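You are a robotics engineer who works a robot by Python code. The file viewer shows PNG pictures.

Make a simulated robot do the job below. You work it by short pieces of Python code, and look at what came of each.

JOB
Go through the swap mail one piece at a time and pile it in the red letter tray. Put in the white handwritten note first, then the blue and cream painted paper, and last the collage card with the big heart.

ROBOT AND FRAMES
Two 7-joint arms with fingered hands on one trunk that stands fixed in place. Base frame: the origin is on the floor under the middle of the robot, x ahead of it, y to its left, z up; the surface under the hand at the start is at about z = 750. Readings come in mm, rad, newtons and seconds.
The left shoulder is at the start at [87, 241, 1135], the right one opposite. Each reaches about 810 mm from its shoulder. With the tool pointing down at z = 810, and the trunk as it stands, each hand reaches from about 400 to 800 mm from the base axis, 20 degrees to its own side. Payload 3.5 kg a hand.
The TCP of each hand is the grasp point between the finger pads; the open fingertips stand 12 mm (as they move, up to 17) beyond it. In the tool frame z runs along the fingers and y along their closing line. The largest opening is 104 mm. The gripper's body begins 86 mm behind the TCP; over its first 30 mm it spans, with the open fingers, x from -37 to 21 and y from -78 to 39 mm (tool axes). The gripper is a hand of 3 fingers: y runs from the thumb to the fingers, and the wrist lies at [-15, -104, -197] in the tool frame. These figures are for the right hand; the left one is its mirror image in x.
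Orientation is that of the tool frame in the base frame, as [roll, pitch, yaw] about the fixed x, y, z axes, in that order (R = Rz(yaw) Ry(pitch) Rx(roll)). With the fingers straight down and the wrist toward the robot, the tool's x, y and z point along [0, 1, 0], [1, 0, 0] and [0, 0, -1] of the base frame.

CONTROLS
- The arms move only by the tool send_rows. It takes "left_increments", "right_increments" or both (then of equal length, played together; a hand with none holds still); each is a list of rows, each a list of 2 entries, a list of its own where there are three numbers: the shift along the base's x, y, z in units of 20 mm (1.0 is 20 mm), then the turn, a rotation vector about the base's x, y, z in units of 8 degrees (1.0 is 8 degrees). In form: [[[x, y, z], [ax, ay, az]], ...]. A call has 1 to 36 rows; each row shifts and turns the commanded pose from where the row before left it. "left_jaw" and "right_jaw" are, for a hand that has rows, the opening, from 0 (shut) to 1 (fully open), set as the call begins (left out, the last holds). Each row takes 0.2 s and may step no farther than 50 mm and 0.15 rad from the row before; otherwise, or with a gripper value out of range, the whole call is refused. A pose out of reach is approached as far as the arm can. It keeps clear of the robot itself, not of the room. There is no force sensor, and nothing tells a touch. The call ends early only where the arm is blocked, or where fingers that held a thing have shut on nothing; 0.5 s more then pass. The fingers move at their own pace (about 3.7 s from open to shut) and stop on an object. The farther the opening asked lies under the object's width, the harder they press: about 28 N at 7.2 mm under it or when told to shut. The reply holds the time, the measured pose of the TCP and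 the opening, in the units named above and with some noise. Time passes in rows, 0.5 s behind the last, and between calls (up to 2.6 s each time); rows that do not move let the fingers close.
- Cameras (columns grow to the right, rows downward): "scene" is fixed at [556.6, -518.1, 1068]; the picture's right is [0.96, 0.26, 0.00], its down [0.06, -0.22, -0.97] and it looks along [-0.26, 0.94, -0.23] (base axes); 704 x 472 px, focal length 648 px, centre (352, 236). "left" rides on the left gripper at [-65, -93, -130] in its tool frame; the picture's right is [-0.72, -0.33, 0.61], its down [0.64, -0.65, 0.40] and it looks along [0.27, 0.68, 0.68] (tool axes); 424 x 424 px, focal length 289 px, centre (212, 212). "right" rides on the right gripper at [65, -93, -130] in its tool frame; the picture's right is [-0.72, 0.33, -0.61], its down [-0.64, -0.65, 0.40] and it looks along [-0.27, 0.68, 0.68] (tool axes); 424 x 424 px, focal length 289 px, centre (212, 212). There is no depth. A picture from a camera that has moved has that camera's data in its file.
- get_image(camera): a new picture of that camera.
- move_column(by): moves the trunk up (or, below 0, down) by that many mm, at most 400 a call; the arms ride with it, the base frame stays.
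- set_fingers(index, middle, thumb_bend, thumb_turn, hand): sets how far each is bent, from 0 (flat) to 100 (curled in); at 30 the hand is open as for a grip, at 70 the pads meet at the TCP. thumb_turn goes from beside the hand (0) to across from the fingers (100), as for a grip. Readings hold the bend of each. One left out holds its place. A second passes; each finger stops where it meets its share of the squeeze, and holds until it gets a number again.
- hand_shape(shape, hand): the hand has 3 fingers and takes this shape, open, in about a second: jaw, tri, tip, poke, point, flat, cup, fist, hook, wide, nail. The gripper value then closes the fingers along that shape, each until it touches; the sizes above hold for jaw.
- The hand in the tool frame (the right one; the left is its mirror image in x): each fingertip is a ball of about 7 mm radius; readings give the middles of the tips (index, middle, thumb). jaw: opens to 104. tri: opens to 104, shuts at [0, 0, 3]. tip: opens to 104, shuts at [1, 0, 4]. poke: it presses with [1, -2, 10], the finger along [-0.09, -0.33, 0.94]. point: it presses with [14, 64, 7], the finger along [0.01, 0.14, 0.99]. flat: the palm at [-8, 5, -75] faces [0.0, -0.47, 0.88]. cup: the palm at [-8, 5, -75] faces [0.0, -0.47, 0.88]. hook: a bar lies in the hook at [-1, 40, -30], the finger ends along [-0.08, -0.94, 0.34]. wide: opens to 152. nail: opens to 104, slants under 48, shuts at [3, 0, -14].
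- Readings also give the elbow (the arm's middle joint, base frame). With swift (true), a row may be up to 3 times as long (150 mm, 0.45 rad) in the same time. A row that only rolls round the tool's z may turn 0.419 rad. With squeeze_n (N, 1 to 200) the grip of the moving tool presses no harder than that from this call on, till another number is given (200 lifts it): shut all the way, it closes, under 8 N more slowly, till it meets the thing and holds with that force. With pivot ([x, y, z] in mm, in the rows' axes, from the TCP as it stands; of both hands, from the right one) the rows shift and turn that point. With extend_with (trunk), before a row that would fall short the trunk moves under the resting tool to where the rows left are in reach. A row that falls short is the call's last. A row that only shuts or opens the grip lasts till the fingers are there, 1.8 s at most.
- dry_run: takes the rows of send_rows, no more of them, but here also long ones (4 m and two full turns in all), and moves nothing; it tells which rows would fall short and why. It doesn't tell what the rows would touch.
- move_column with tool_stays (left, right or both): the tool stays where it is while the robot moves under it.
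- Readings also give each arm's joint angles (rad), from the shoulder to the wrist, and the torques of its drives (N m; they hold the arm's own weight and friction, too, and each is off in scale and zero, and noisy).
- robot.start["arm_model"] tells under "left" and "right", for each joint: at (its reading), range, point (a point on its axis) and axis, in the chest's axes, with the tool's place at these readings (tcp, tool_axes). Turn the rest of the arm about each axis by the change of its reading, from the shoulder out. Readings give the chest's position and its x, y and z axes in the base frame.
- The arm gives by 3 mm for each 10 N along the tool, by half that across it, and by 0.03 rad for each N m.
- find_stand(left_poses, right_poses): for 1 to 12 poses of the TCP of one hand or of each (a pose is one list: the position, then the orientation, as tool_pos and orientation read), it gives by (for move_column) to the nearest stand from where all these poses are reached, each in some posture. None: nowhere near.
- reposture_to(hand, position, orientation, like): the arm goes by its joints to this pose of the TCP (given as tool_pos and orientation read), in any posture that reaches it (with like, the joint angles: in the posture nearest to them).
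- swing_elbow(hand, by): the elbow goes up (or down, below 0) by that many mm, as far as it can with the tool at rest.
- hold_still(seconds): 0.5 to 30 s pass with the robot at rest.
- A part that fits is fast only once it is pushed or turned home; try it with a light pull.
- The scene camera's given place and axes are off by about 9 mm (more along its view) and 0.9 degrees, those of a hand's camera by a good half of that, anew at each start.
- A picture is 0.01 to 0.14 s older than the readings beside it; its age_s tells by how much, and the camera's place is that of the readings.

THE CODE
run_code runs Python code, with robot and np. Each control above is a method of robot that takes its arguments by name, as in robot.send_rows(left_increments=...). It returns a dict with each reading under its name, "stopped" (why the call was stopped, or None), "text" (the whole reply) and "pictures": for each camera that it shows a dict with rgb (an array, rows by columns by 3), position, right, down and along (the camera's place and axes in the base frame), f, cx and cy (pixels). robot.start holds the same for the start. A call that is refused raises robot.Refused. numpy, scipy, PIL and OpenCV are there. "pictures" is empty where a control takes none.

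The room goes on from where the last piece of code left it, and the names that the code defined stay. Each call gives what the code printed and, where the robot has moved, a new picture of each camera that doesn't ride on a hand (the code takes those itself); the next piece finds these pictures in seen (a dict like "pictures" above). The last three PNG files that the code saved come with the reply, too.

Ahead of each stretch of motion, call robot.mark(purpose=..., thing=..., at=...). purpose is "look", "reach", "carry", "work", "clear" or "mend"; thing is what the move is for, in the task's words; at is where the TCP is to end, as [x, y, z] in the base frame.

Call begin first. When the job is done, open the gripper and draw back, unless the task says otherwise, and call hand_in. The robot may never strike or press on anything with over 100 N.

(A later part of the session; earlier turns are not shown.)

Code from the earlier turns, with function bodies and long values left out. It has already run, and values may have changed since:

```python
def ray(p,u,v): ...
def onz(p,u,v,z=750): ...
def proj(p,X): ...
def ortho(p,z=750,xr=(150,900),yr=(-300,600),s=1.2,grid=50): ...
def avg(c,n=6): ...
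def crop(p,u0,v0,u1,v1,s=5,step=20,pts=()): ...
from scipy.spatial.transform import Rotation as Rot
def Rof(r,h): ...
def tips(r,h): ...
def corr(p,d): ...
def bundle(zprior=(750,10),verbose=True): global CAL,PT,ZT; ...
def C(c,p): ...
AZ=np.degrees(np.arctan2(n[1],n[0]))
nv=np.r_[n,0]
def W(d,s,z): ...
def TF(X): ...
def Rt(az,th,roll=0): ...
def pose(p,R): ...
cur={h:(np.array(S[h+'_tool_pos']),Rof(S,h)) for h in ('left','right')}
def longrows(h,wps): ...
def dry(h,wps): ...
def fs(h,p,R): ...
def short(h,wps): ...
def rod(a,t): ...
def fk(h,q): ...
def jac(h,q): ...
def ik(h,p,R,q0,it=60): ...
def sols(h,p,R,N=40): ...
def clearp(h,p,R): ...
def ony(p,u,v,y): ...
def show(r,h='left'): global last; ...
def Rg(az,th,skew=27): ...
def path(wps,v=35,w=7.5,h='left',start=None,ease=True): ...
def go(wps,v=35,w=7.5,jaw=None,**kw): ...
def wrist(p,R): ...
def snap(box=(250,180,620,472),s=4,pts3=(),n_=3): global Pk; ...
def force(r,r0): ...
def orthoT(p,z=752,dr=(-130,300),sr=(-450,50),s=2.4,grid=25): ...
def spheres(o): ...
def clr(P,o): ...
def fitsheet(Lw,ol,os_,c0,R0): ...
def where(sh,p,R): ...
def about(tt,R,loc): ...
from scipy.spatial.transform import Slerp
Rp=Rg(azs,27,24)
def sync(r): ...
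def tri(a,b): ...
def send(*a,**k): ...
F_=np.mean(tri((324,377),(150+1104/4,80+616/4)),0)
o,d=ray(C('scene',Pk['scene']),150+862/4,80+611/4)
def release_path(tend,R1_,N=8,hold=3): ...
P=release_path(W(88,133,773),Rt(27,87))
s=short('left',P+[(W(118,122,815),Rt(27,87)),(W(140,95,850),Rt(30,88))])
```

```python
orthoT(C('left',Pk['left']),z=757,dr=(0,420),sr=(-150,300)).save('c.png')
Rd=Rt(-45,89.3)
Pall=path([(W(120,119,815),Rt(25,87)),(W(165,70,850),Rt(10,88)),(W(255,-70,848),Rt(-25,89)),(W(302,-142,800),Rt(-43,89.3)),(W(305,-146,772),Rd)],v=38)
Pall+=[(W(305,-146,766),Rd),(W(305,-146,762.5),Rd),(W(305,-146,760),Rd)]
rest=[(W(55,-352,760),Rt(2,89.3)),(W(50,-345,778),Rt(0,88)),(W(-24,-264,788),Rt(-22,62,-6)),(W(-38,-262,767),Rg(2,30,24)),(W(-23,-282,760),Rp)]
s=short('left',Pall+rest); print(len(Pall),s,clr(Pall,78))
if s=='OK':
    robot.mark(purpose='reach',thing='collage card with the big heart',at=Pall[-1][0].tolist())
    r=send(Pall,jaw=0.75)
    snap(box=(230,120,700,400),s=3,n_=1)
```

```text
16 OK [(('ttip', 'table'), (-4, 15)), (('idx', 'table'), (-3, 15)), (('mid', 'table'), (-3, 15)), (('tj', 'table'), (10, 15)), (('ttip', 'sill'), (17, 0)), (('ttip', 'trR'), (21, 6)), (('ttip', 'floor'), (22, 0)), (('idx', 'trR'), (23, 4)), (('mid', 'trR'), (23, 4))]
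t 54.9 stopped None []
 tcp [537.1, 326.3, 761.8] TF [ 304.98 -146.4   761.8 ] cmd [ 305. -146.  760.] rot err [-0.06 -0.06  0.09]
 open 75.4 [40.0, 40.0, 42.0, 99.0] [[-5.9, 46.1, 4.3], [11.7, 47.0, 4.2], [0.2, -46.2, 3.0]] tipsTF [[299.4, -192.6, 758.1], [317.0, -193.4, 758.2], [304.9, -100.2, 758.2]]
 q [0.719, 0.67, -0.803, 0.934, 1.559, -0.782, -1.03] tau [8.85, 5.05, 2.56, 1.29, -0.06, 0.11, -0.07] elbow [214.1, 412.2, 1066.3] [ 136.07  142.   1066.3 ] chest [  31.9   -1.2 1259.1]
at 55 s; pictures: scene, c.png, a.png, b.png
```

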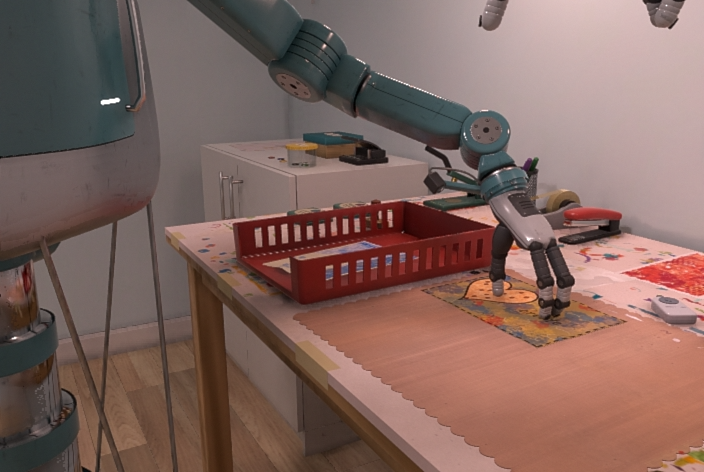

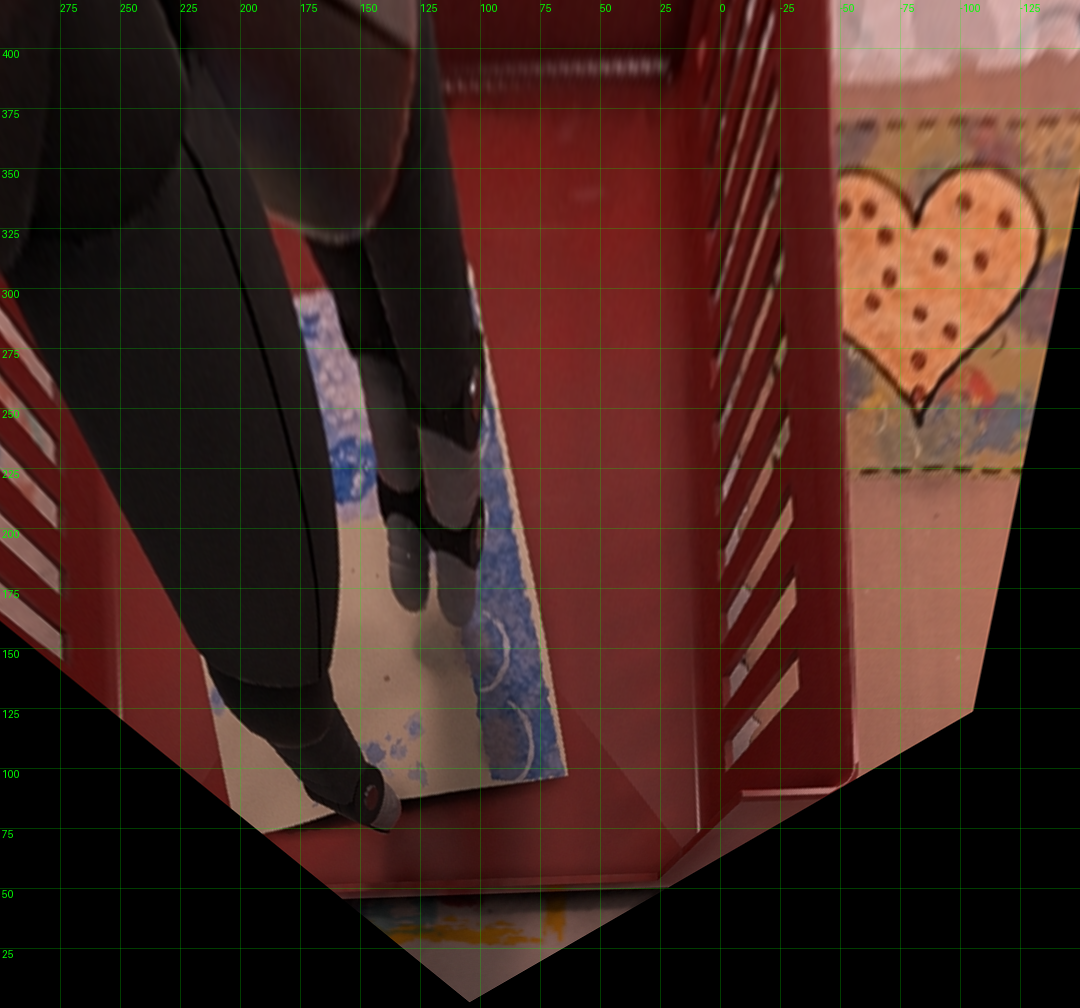

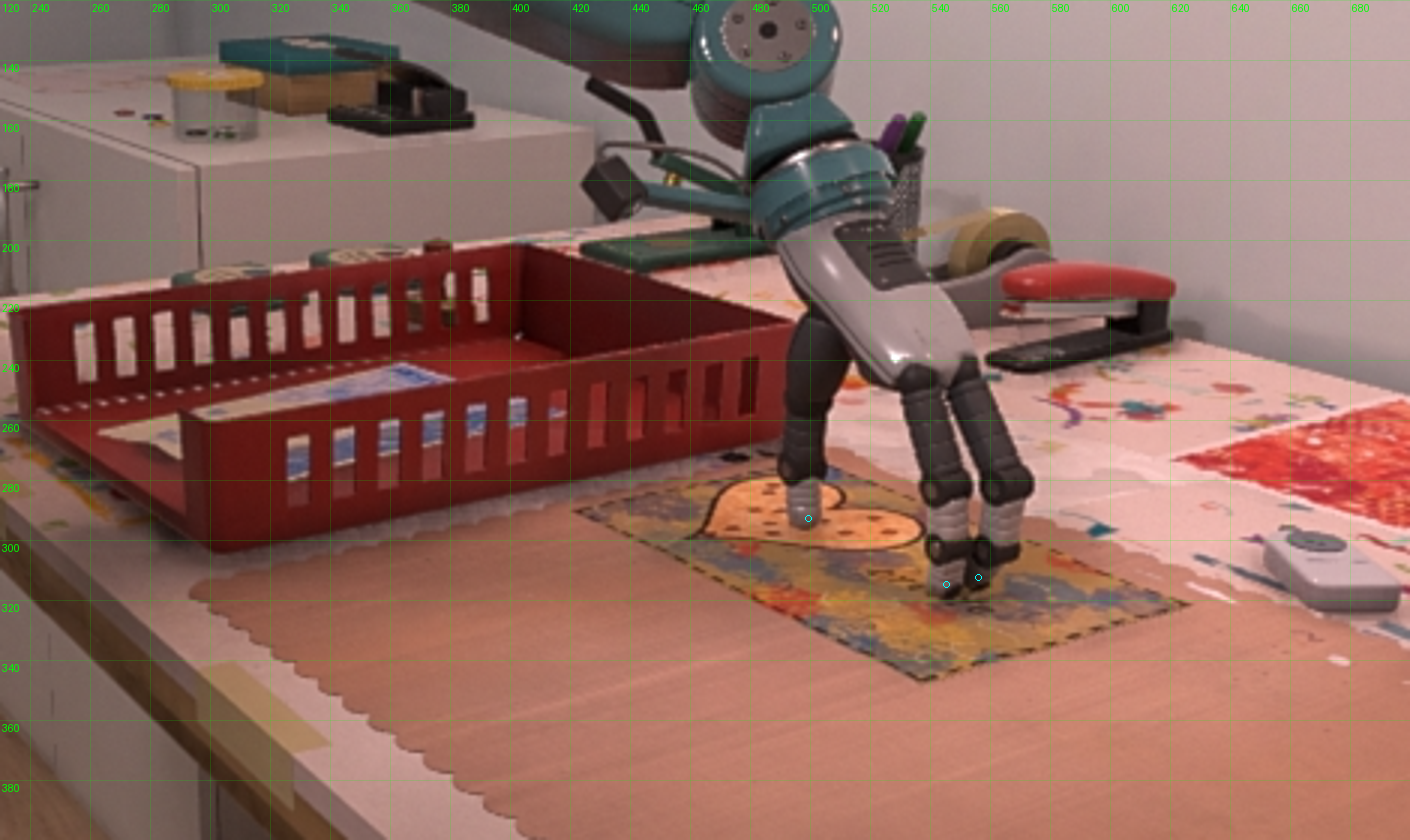

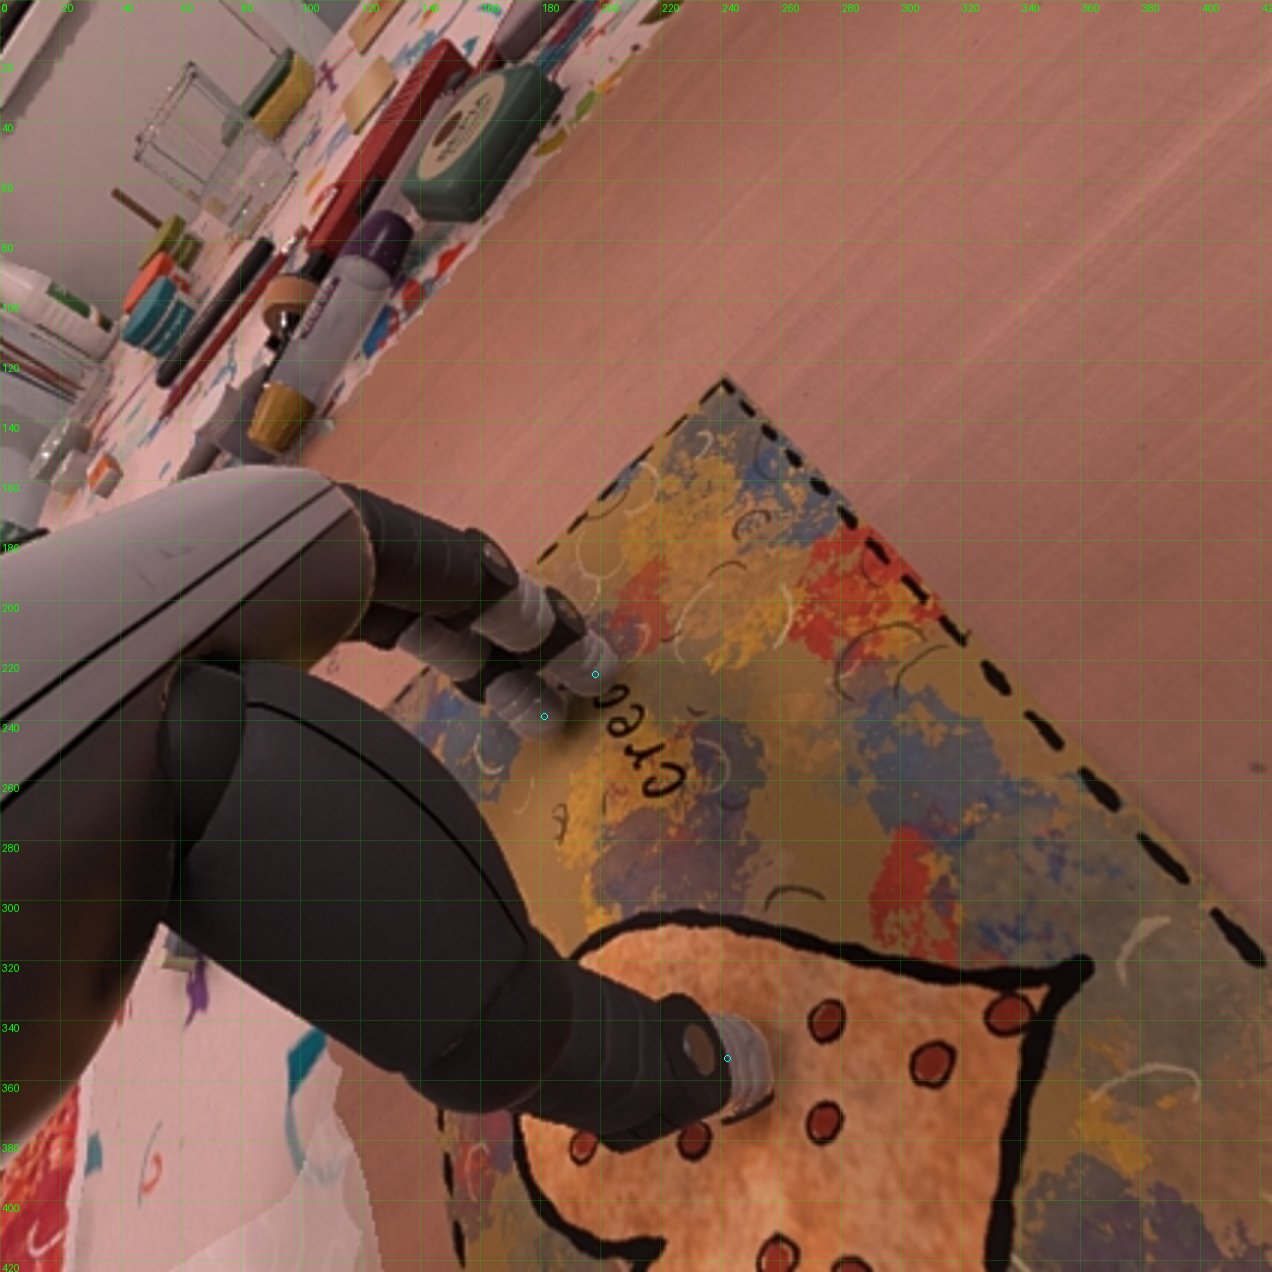

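```python
robot.mark(purpose='work',thing='collage card with the big heart',at=W(53,-348,762).tolist())
r=go([(W(53,-348,759.6),Rt(1,89.3))],v=26,w=6.5)
snap(box=(230,200,700,472),s=3,n_=1); orthoT(C('left',Pk['left']),sr=(-550,-50)).save('c.png')
```

```text
t 58.2 stopped None []
 tcp [502.8, 4.5, 762.1] TF [  54.07 -350.79  762.1 ] cmd [  53.  -348.   759.6] rot err [ 0.29 -0.36 -0.36]
 open 69.8 [45.0, 45.0, 41.0, 100.0] [[-6.2, 40.1, 4.3], [11.1, 39.9, 3.5], [2.5, -43.8, 2.9]] tipsTF [[78.6, -383.2, 758.5], [90.5, -370.6, 759.4], [24.4, -318.5, 758.4]]
 q [0.524, -0.024, -0.852, 1.236, -0.216, -1.119, 0.941] tau [6.36, -3.76, 0.87, 3.82, 0.18, 0.17, 0.09] elbow [195.5, 210.2, 988.6] [-19.35  11.64 988.6 ] chest [  31.6   -0.1 1257.9]
at 58 s; pictures: scene, a.png, b.png, c.png
```

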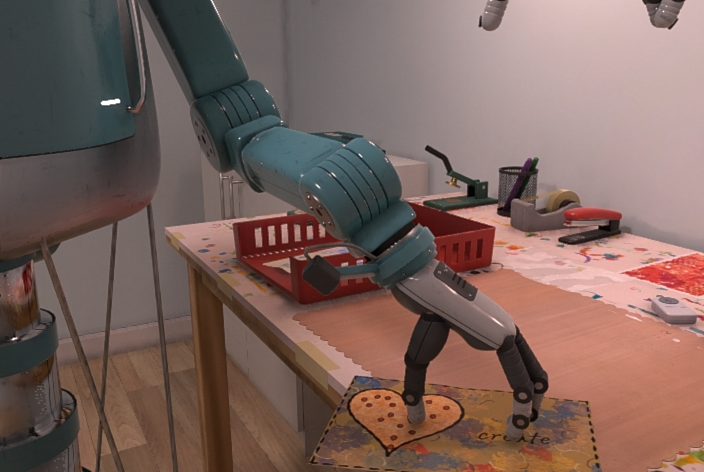

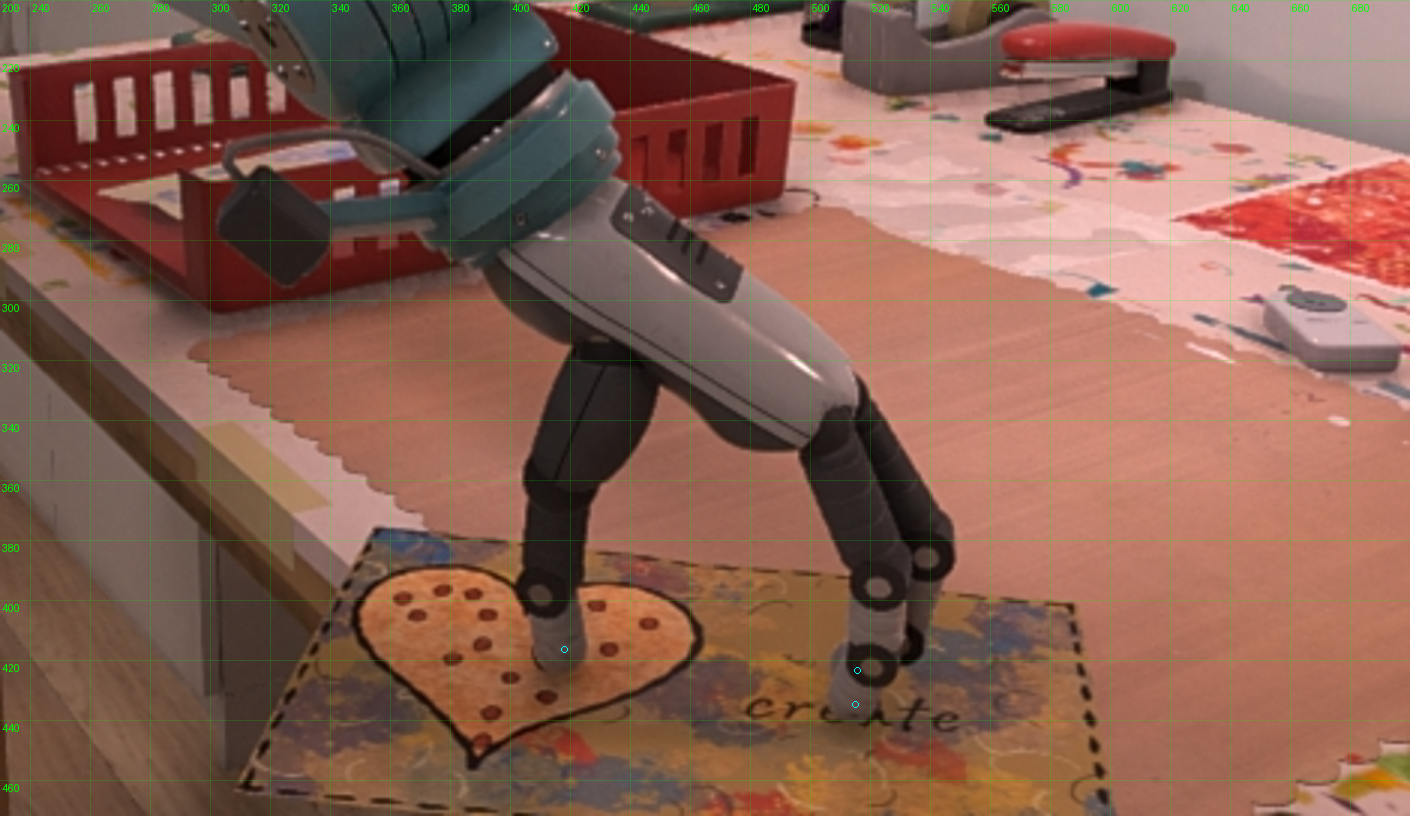

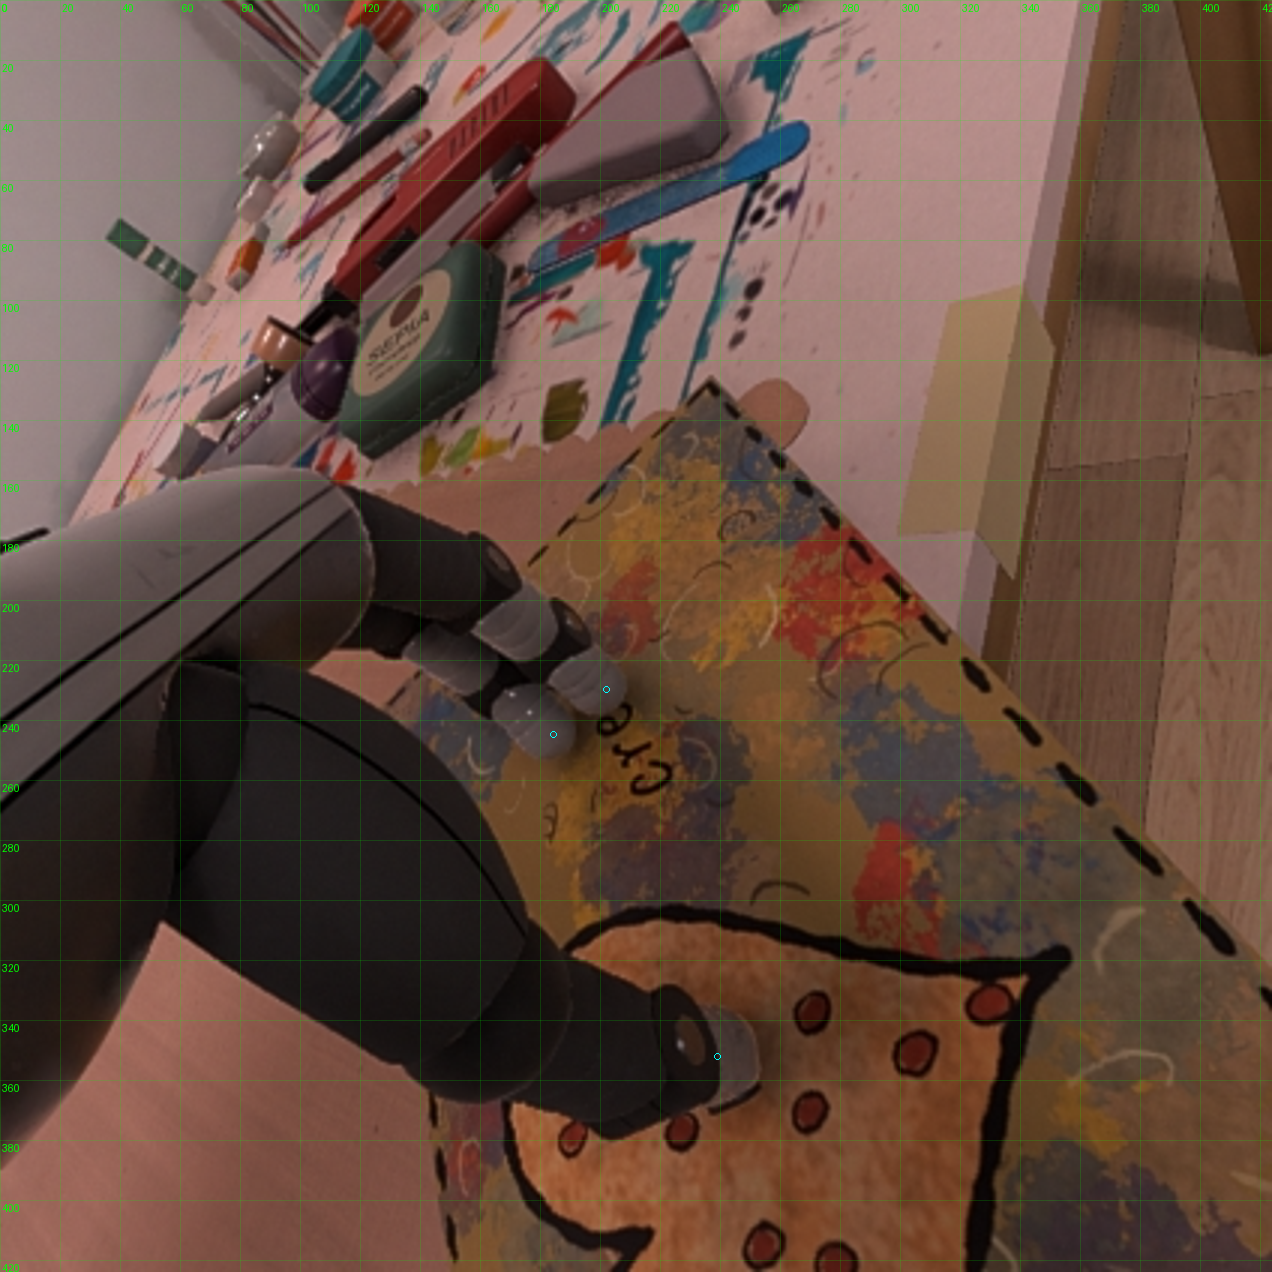

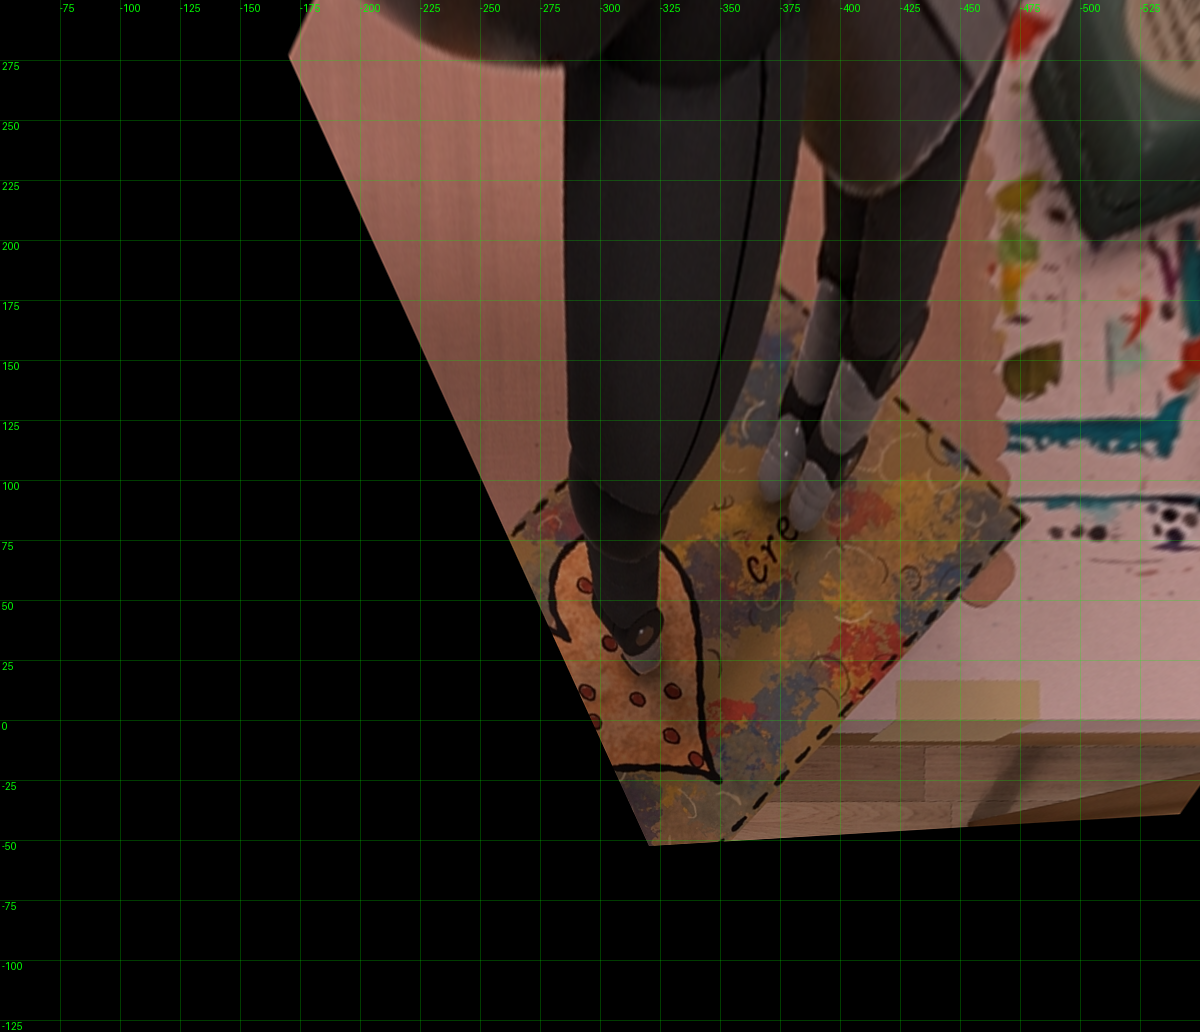

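```python
ps=C('scene',Pk['scene'])
G=TF(onz(ps,230+374/3,200+526/3,752.5)); H=TF(onz(ps,230+233/3,200+792/3,750)); E_=TF(onz(ps,230+1076/3,200+603/3,752.5)); print(G,H,E_)
u=(E_-G)[:2]; u/=np.linalg.norm(u); v=np.array([-u[1],u[0]]); azs=AZ+np.degrees(np.arctan2(u[1],u[0]))
pin=G[:2]-78*v+19*u; print(azs,pin)
pre=pin-22*u+4*v
Rp=Rg(azs,25,24)
wp=[(W(49,-343,778),Rt(0,88)),(W(pre[0]+15,pre[1]-6,792),Rt(-18,64,-5)),(W(*pre,771),Rg(azs,29,24))]
P=path(wp,v=25); s=short('left',P+[(W(*pin,763),Rp)]); print(len(P),s,clr(P+[(W(*pin,763),Rp)],78))
for p,R in P:
    t=TF(p+R@np.array([0,-46,3])); print(t,(t-G)[:2]@u)
if s=='OK' and -32<pin[0]<-18:
    robot.mark(purpose='reach',thing='collage card with the big heart',at=W(*pin,763).tolist())
    r=send(P)
    snap(box=(130,200,600,472),s=3,pts3=[W(*G),W(*H),W(*pin,752)],n_=1)
```

```text
[  19.11 -210.15  752.5 ] [ -85.93 -324.18  750.  ] [ 185.85 -364.94  752.5 ]
1.8794594102626831 [ -20.04 -280.24]
12 OK [(('ttip', 'table'), (6, 0)), (('idx', 'table'), (7, 0)), (('mid', 'table'), (7, 0)), (('tj', 'table'), (20, 0)), (('tm', 'table'), (37, 12)), (('tb', 'table'), (38, 12)), (('heel', 'table'), (39, 12)), (('flange', 'table'), (39, 12)), (('wrist', 'table'), (52, 12))]
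[  18.6  -314.18  765.65] 70.40763359920565
[  10.8  -302.15  775.86] 56.50433293155709
[  -2.45 -282.59  777.  ] 33.489275377254884
[ -15.74 -263.45  776.11] 10.729583428314154
[ -28.81 -245.38  773.73] -11.139254011924894
[ -38.13 -233.96  769.74] -25.745235075627182
[ -41.13 -233.04  764.09] -28.570484573154967
[ -43.53 -234.14  757.13] -29.581794127459084
[ -45.54 -237.07  749.21] -29.056381785042852
[ -47.21 -241.72  740.65] -27.123938442099284
[ -48.37 -246.8   733.2 ] -24.515355474611948
[ -48.86 -249.69  729.44] -22.90422794946577
t 61.0 stopped None []
 tcp [379.0, 3.9, 771.2] TF [ -34.27 -264.05  771.2 ] cmd [ -33.44 -262.34  771.  ] rot err [ 0.08 -0.36 -0.24]
 open 78.8 [40.0, 40.0, 39.0, 99.0] [[-6.5, 46.6, 3.6], [11.9, 45.6, 4.3], [-0.8, -47.9, 3.3]] tipsTF [[-22.6, -285.1, 811.8], [-6.5, -277.6, 807.0], [-50.7, -251.5, 727.9]]
 q [0.12, 0.182, -1.148, 1.059, -2.142, -1.103, 2.677] tau [3.23, -2.02, 0.79, 4.55, -0.38, -0.63, 0.01] elbow [70.8, 267.7, 954.9] [-67.43 140.27 954.9 ] chest [  32.6   -1.4 1258.8]
at 61 s; pictures: scene, a.png, b.png
```

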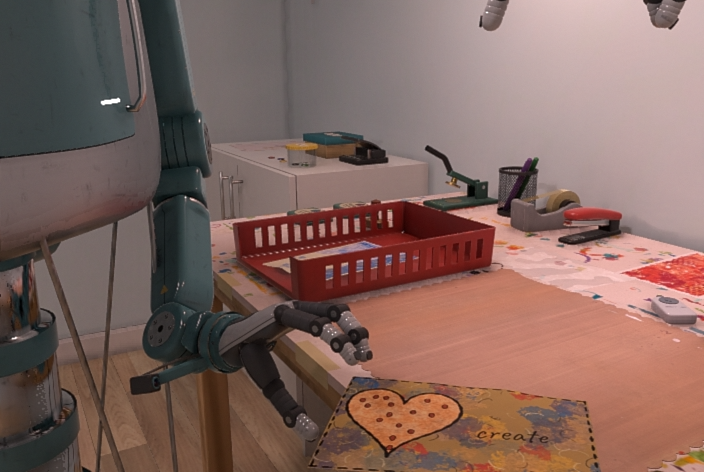

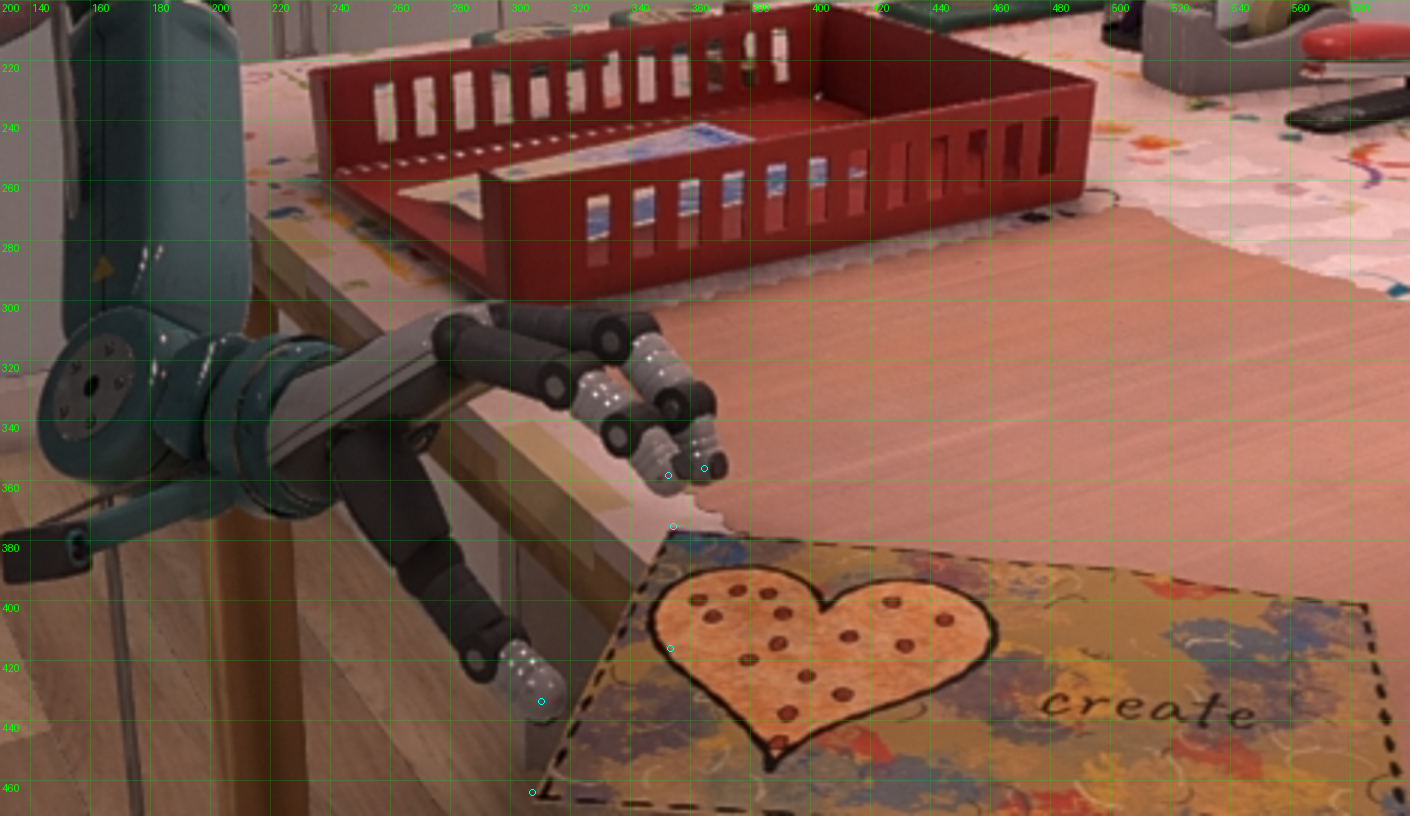

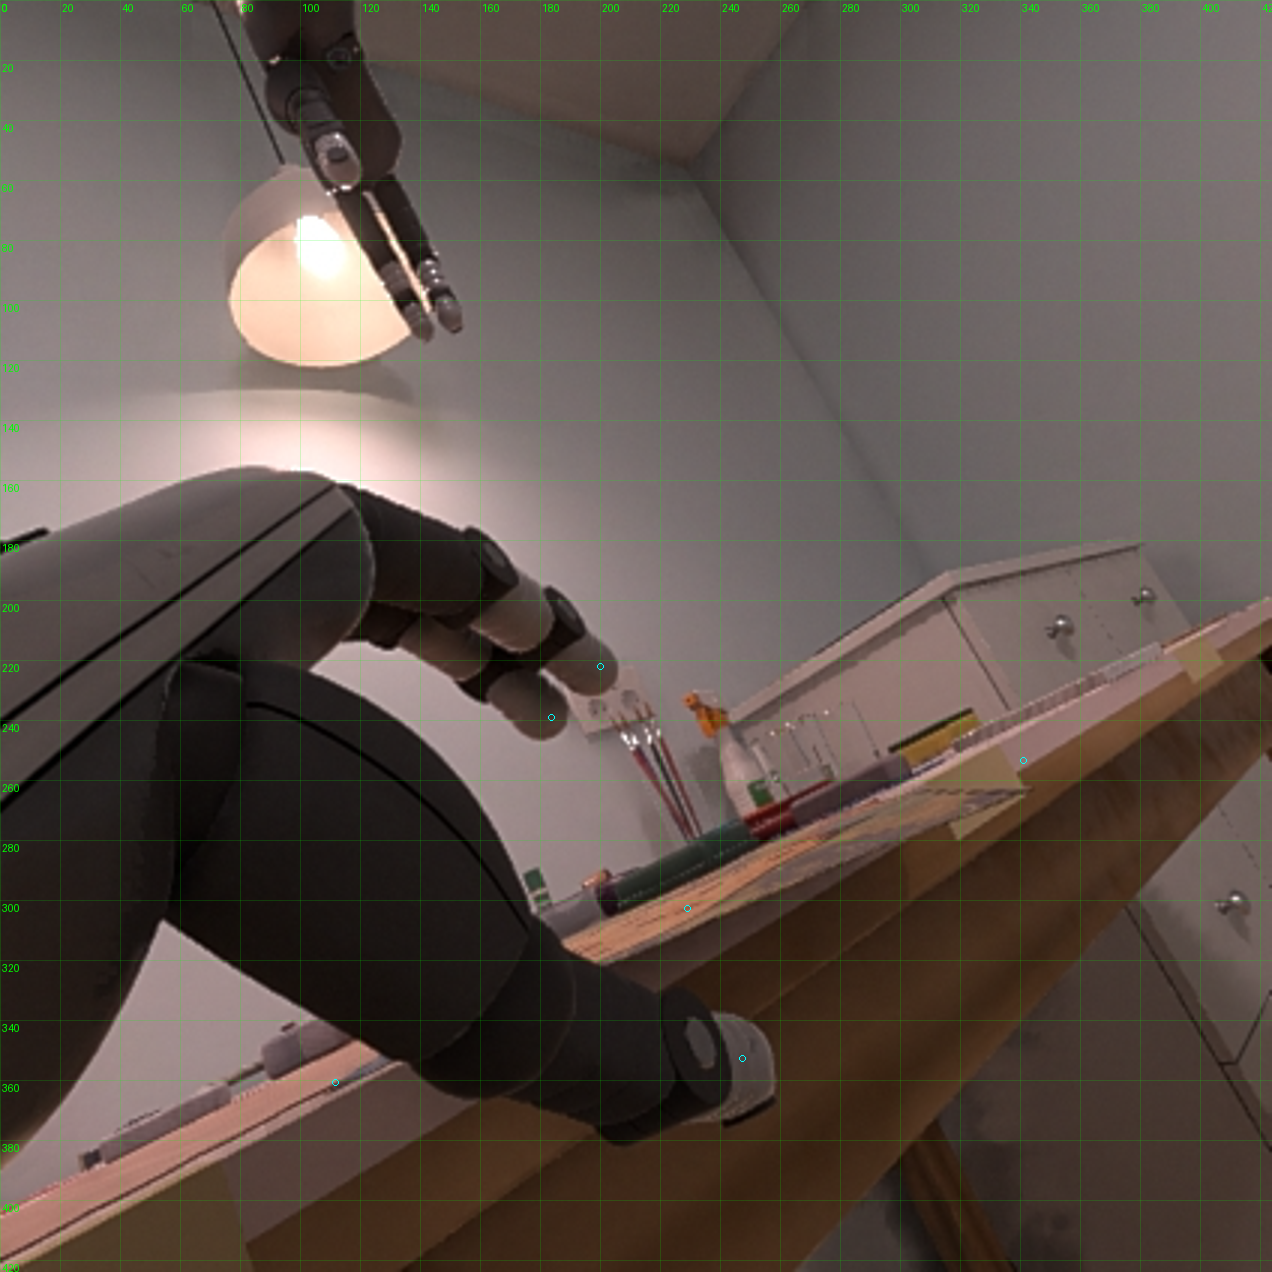

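```python
P=path([(W(-21,-281,763),Rp)],v=14); s=short('left',P); print(s)
if s=='OK':
    r=send(P+[P[-1]]*9,jaw=0.0,squeeze_n=10)
    snap(box=(130,200,600,472),s=3,n_=1)
```

```text
OK
t 64.1 stopped None []
 tcp [401.5, -0.2, 763.6] TF [ -21.18 -282.81  763.6 ] cmd [ -21. -281.  763.] rot err [ 0.1  -0.19 -0.27]
 open 0.0 [70.0, 70.0, 70.0, 100.0] [[-5.7, 3.6, 3.7], [11.1, 4.5, 5.6], [0.4, -9.3, 4.0]] tipsTF [[-24.0, -289.4, 766.4], [-8.0, -284.3, 763.7], [-22.4, -283.4, 753.6]]
 q [0.213, 0.079, -1.178, 0.803, -2.189, -1.215, 2.796] tau [4.05, -2.89, 0.6, 3.53, -0.38, -0.76, 0.05] elbow [102.6, 237.2, 955.7] [-66.32  96.22 955.7 ] chest [  32.6   -1.5 1258.8]
at 65 s; pictures: scene, a.png, b.png
```

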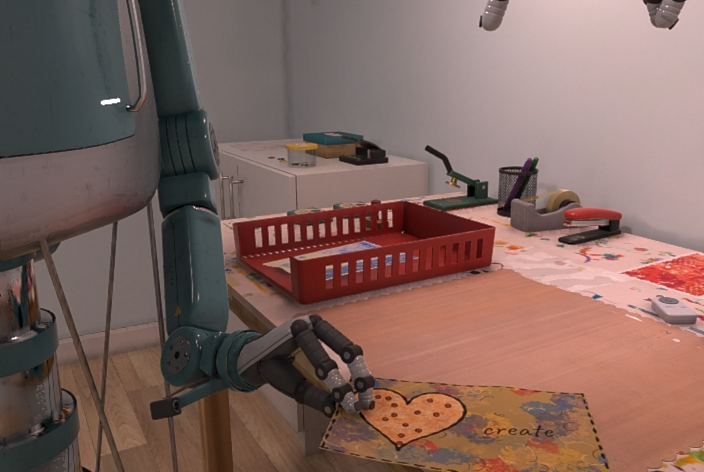

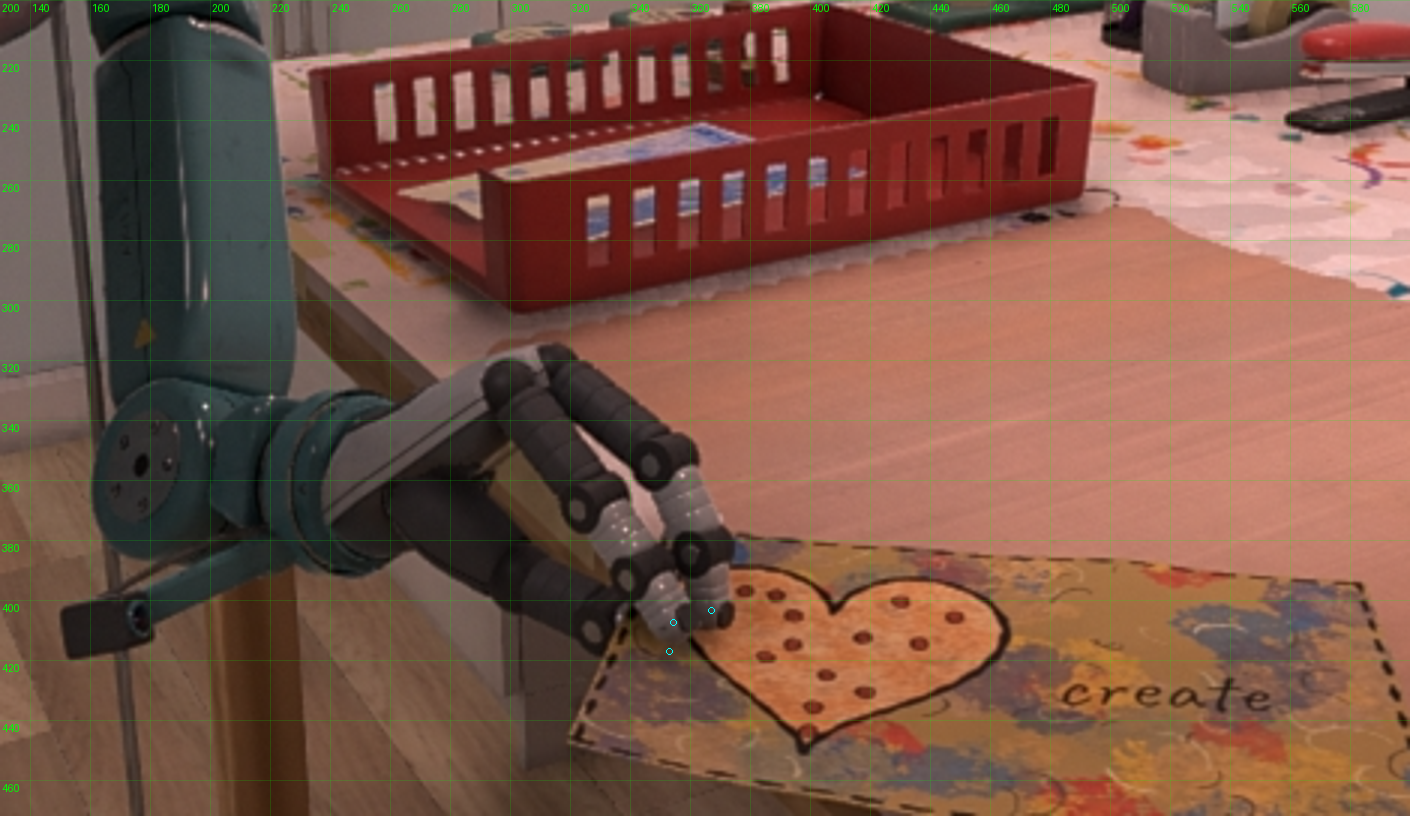

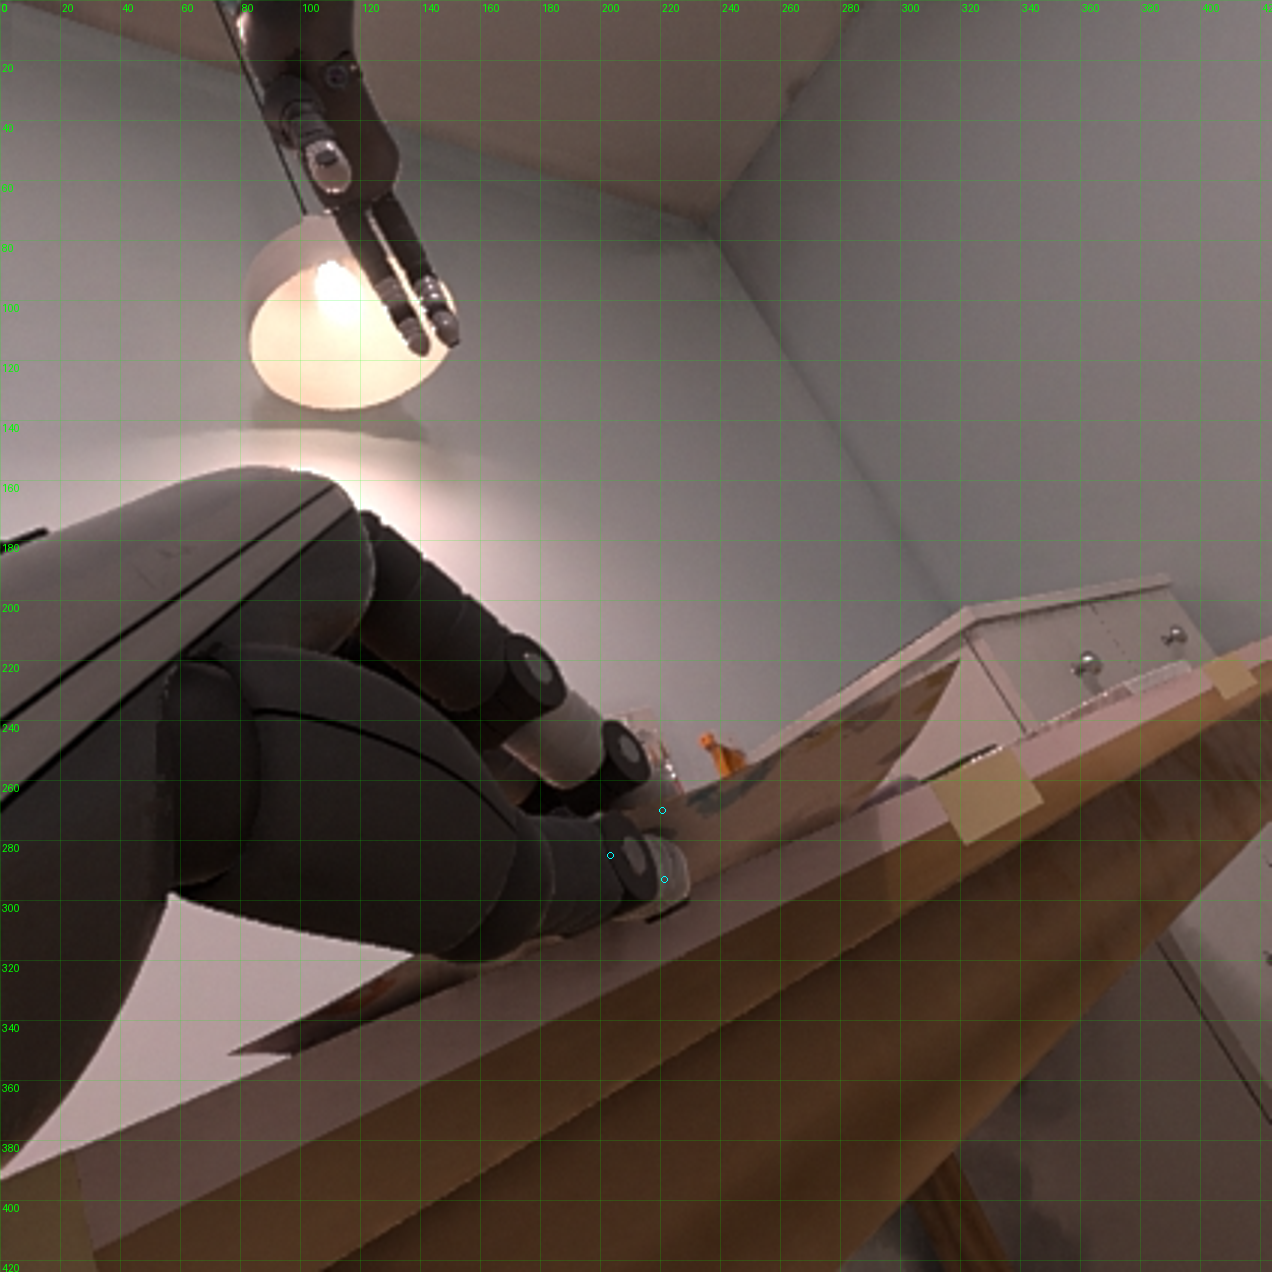

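```python
wp=[(W(-8,-281,815),Rg(azs,25,24)),(W(30,-255,900),Rg(7,23,24)),(W(55,-205,945),Rg(13,22,24))]
P=path(wp,v=30); s=short('left',P); print(len(P),s,clr(P,0))
if s=='OK':
    robot.mark(purpose='carry',thing='collage card with the big heart',at=W(96,133,790).tolist())
    r=send(P)
    snap(box=(160,80,630,400),s=3,n_=1)
```

```text
9 OK [(('ttip', 'table'), (17, 0)), (('mid', 'table'), (19, 0)), (('tj', 'table'), (21, 0)), (('idx', 'table'), (27, 0)), (('tm', 'table'), (34, 0)), (('heel', 'table'), (39, 0)), (('flange', 'table'), (40, 0)), (('tb', 'table'), (41, 0)), (('wrist', 'table'), (48, 1))]
t 67.1 stopped None []
 tcp [402.1, 109.9, 944.4] TF [  56.76 -205.04  944.4 ] cmd [  55. -205.  945.] rot err [-0.13 -0.06 -0.06]
 open 0.0 [70.0, 71.0, 70.0, 100.0] [[-6.6, 2.2, 3.7], [11.9, 1.7, 5.4], [0.5, -8.7, 4.6]] tipsTF [[54.0, -212.2, 946.2], [69.6, -202.8, 942.3], [56.7, -206.7, 934.7]]
 q [-0.098, 0.515, -0.86, 1.932, -1.901, -0.915, 2.18] tau [2.62, 0.97, 1.03, 5.41, -0.69, -0.51, 0.09] elbow [19.1, 367.6, 982.3] [-33.81 247.61 982.3 ] chest [  32.    -0.3 1258.3]
at 67 s; pictures: scene, a.png, b.png
```

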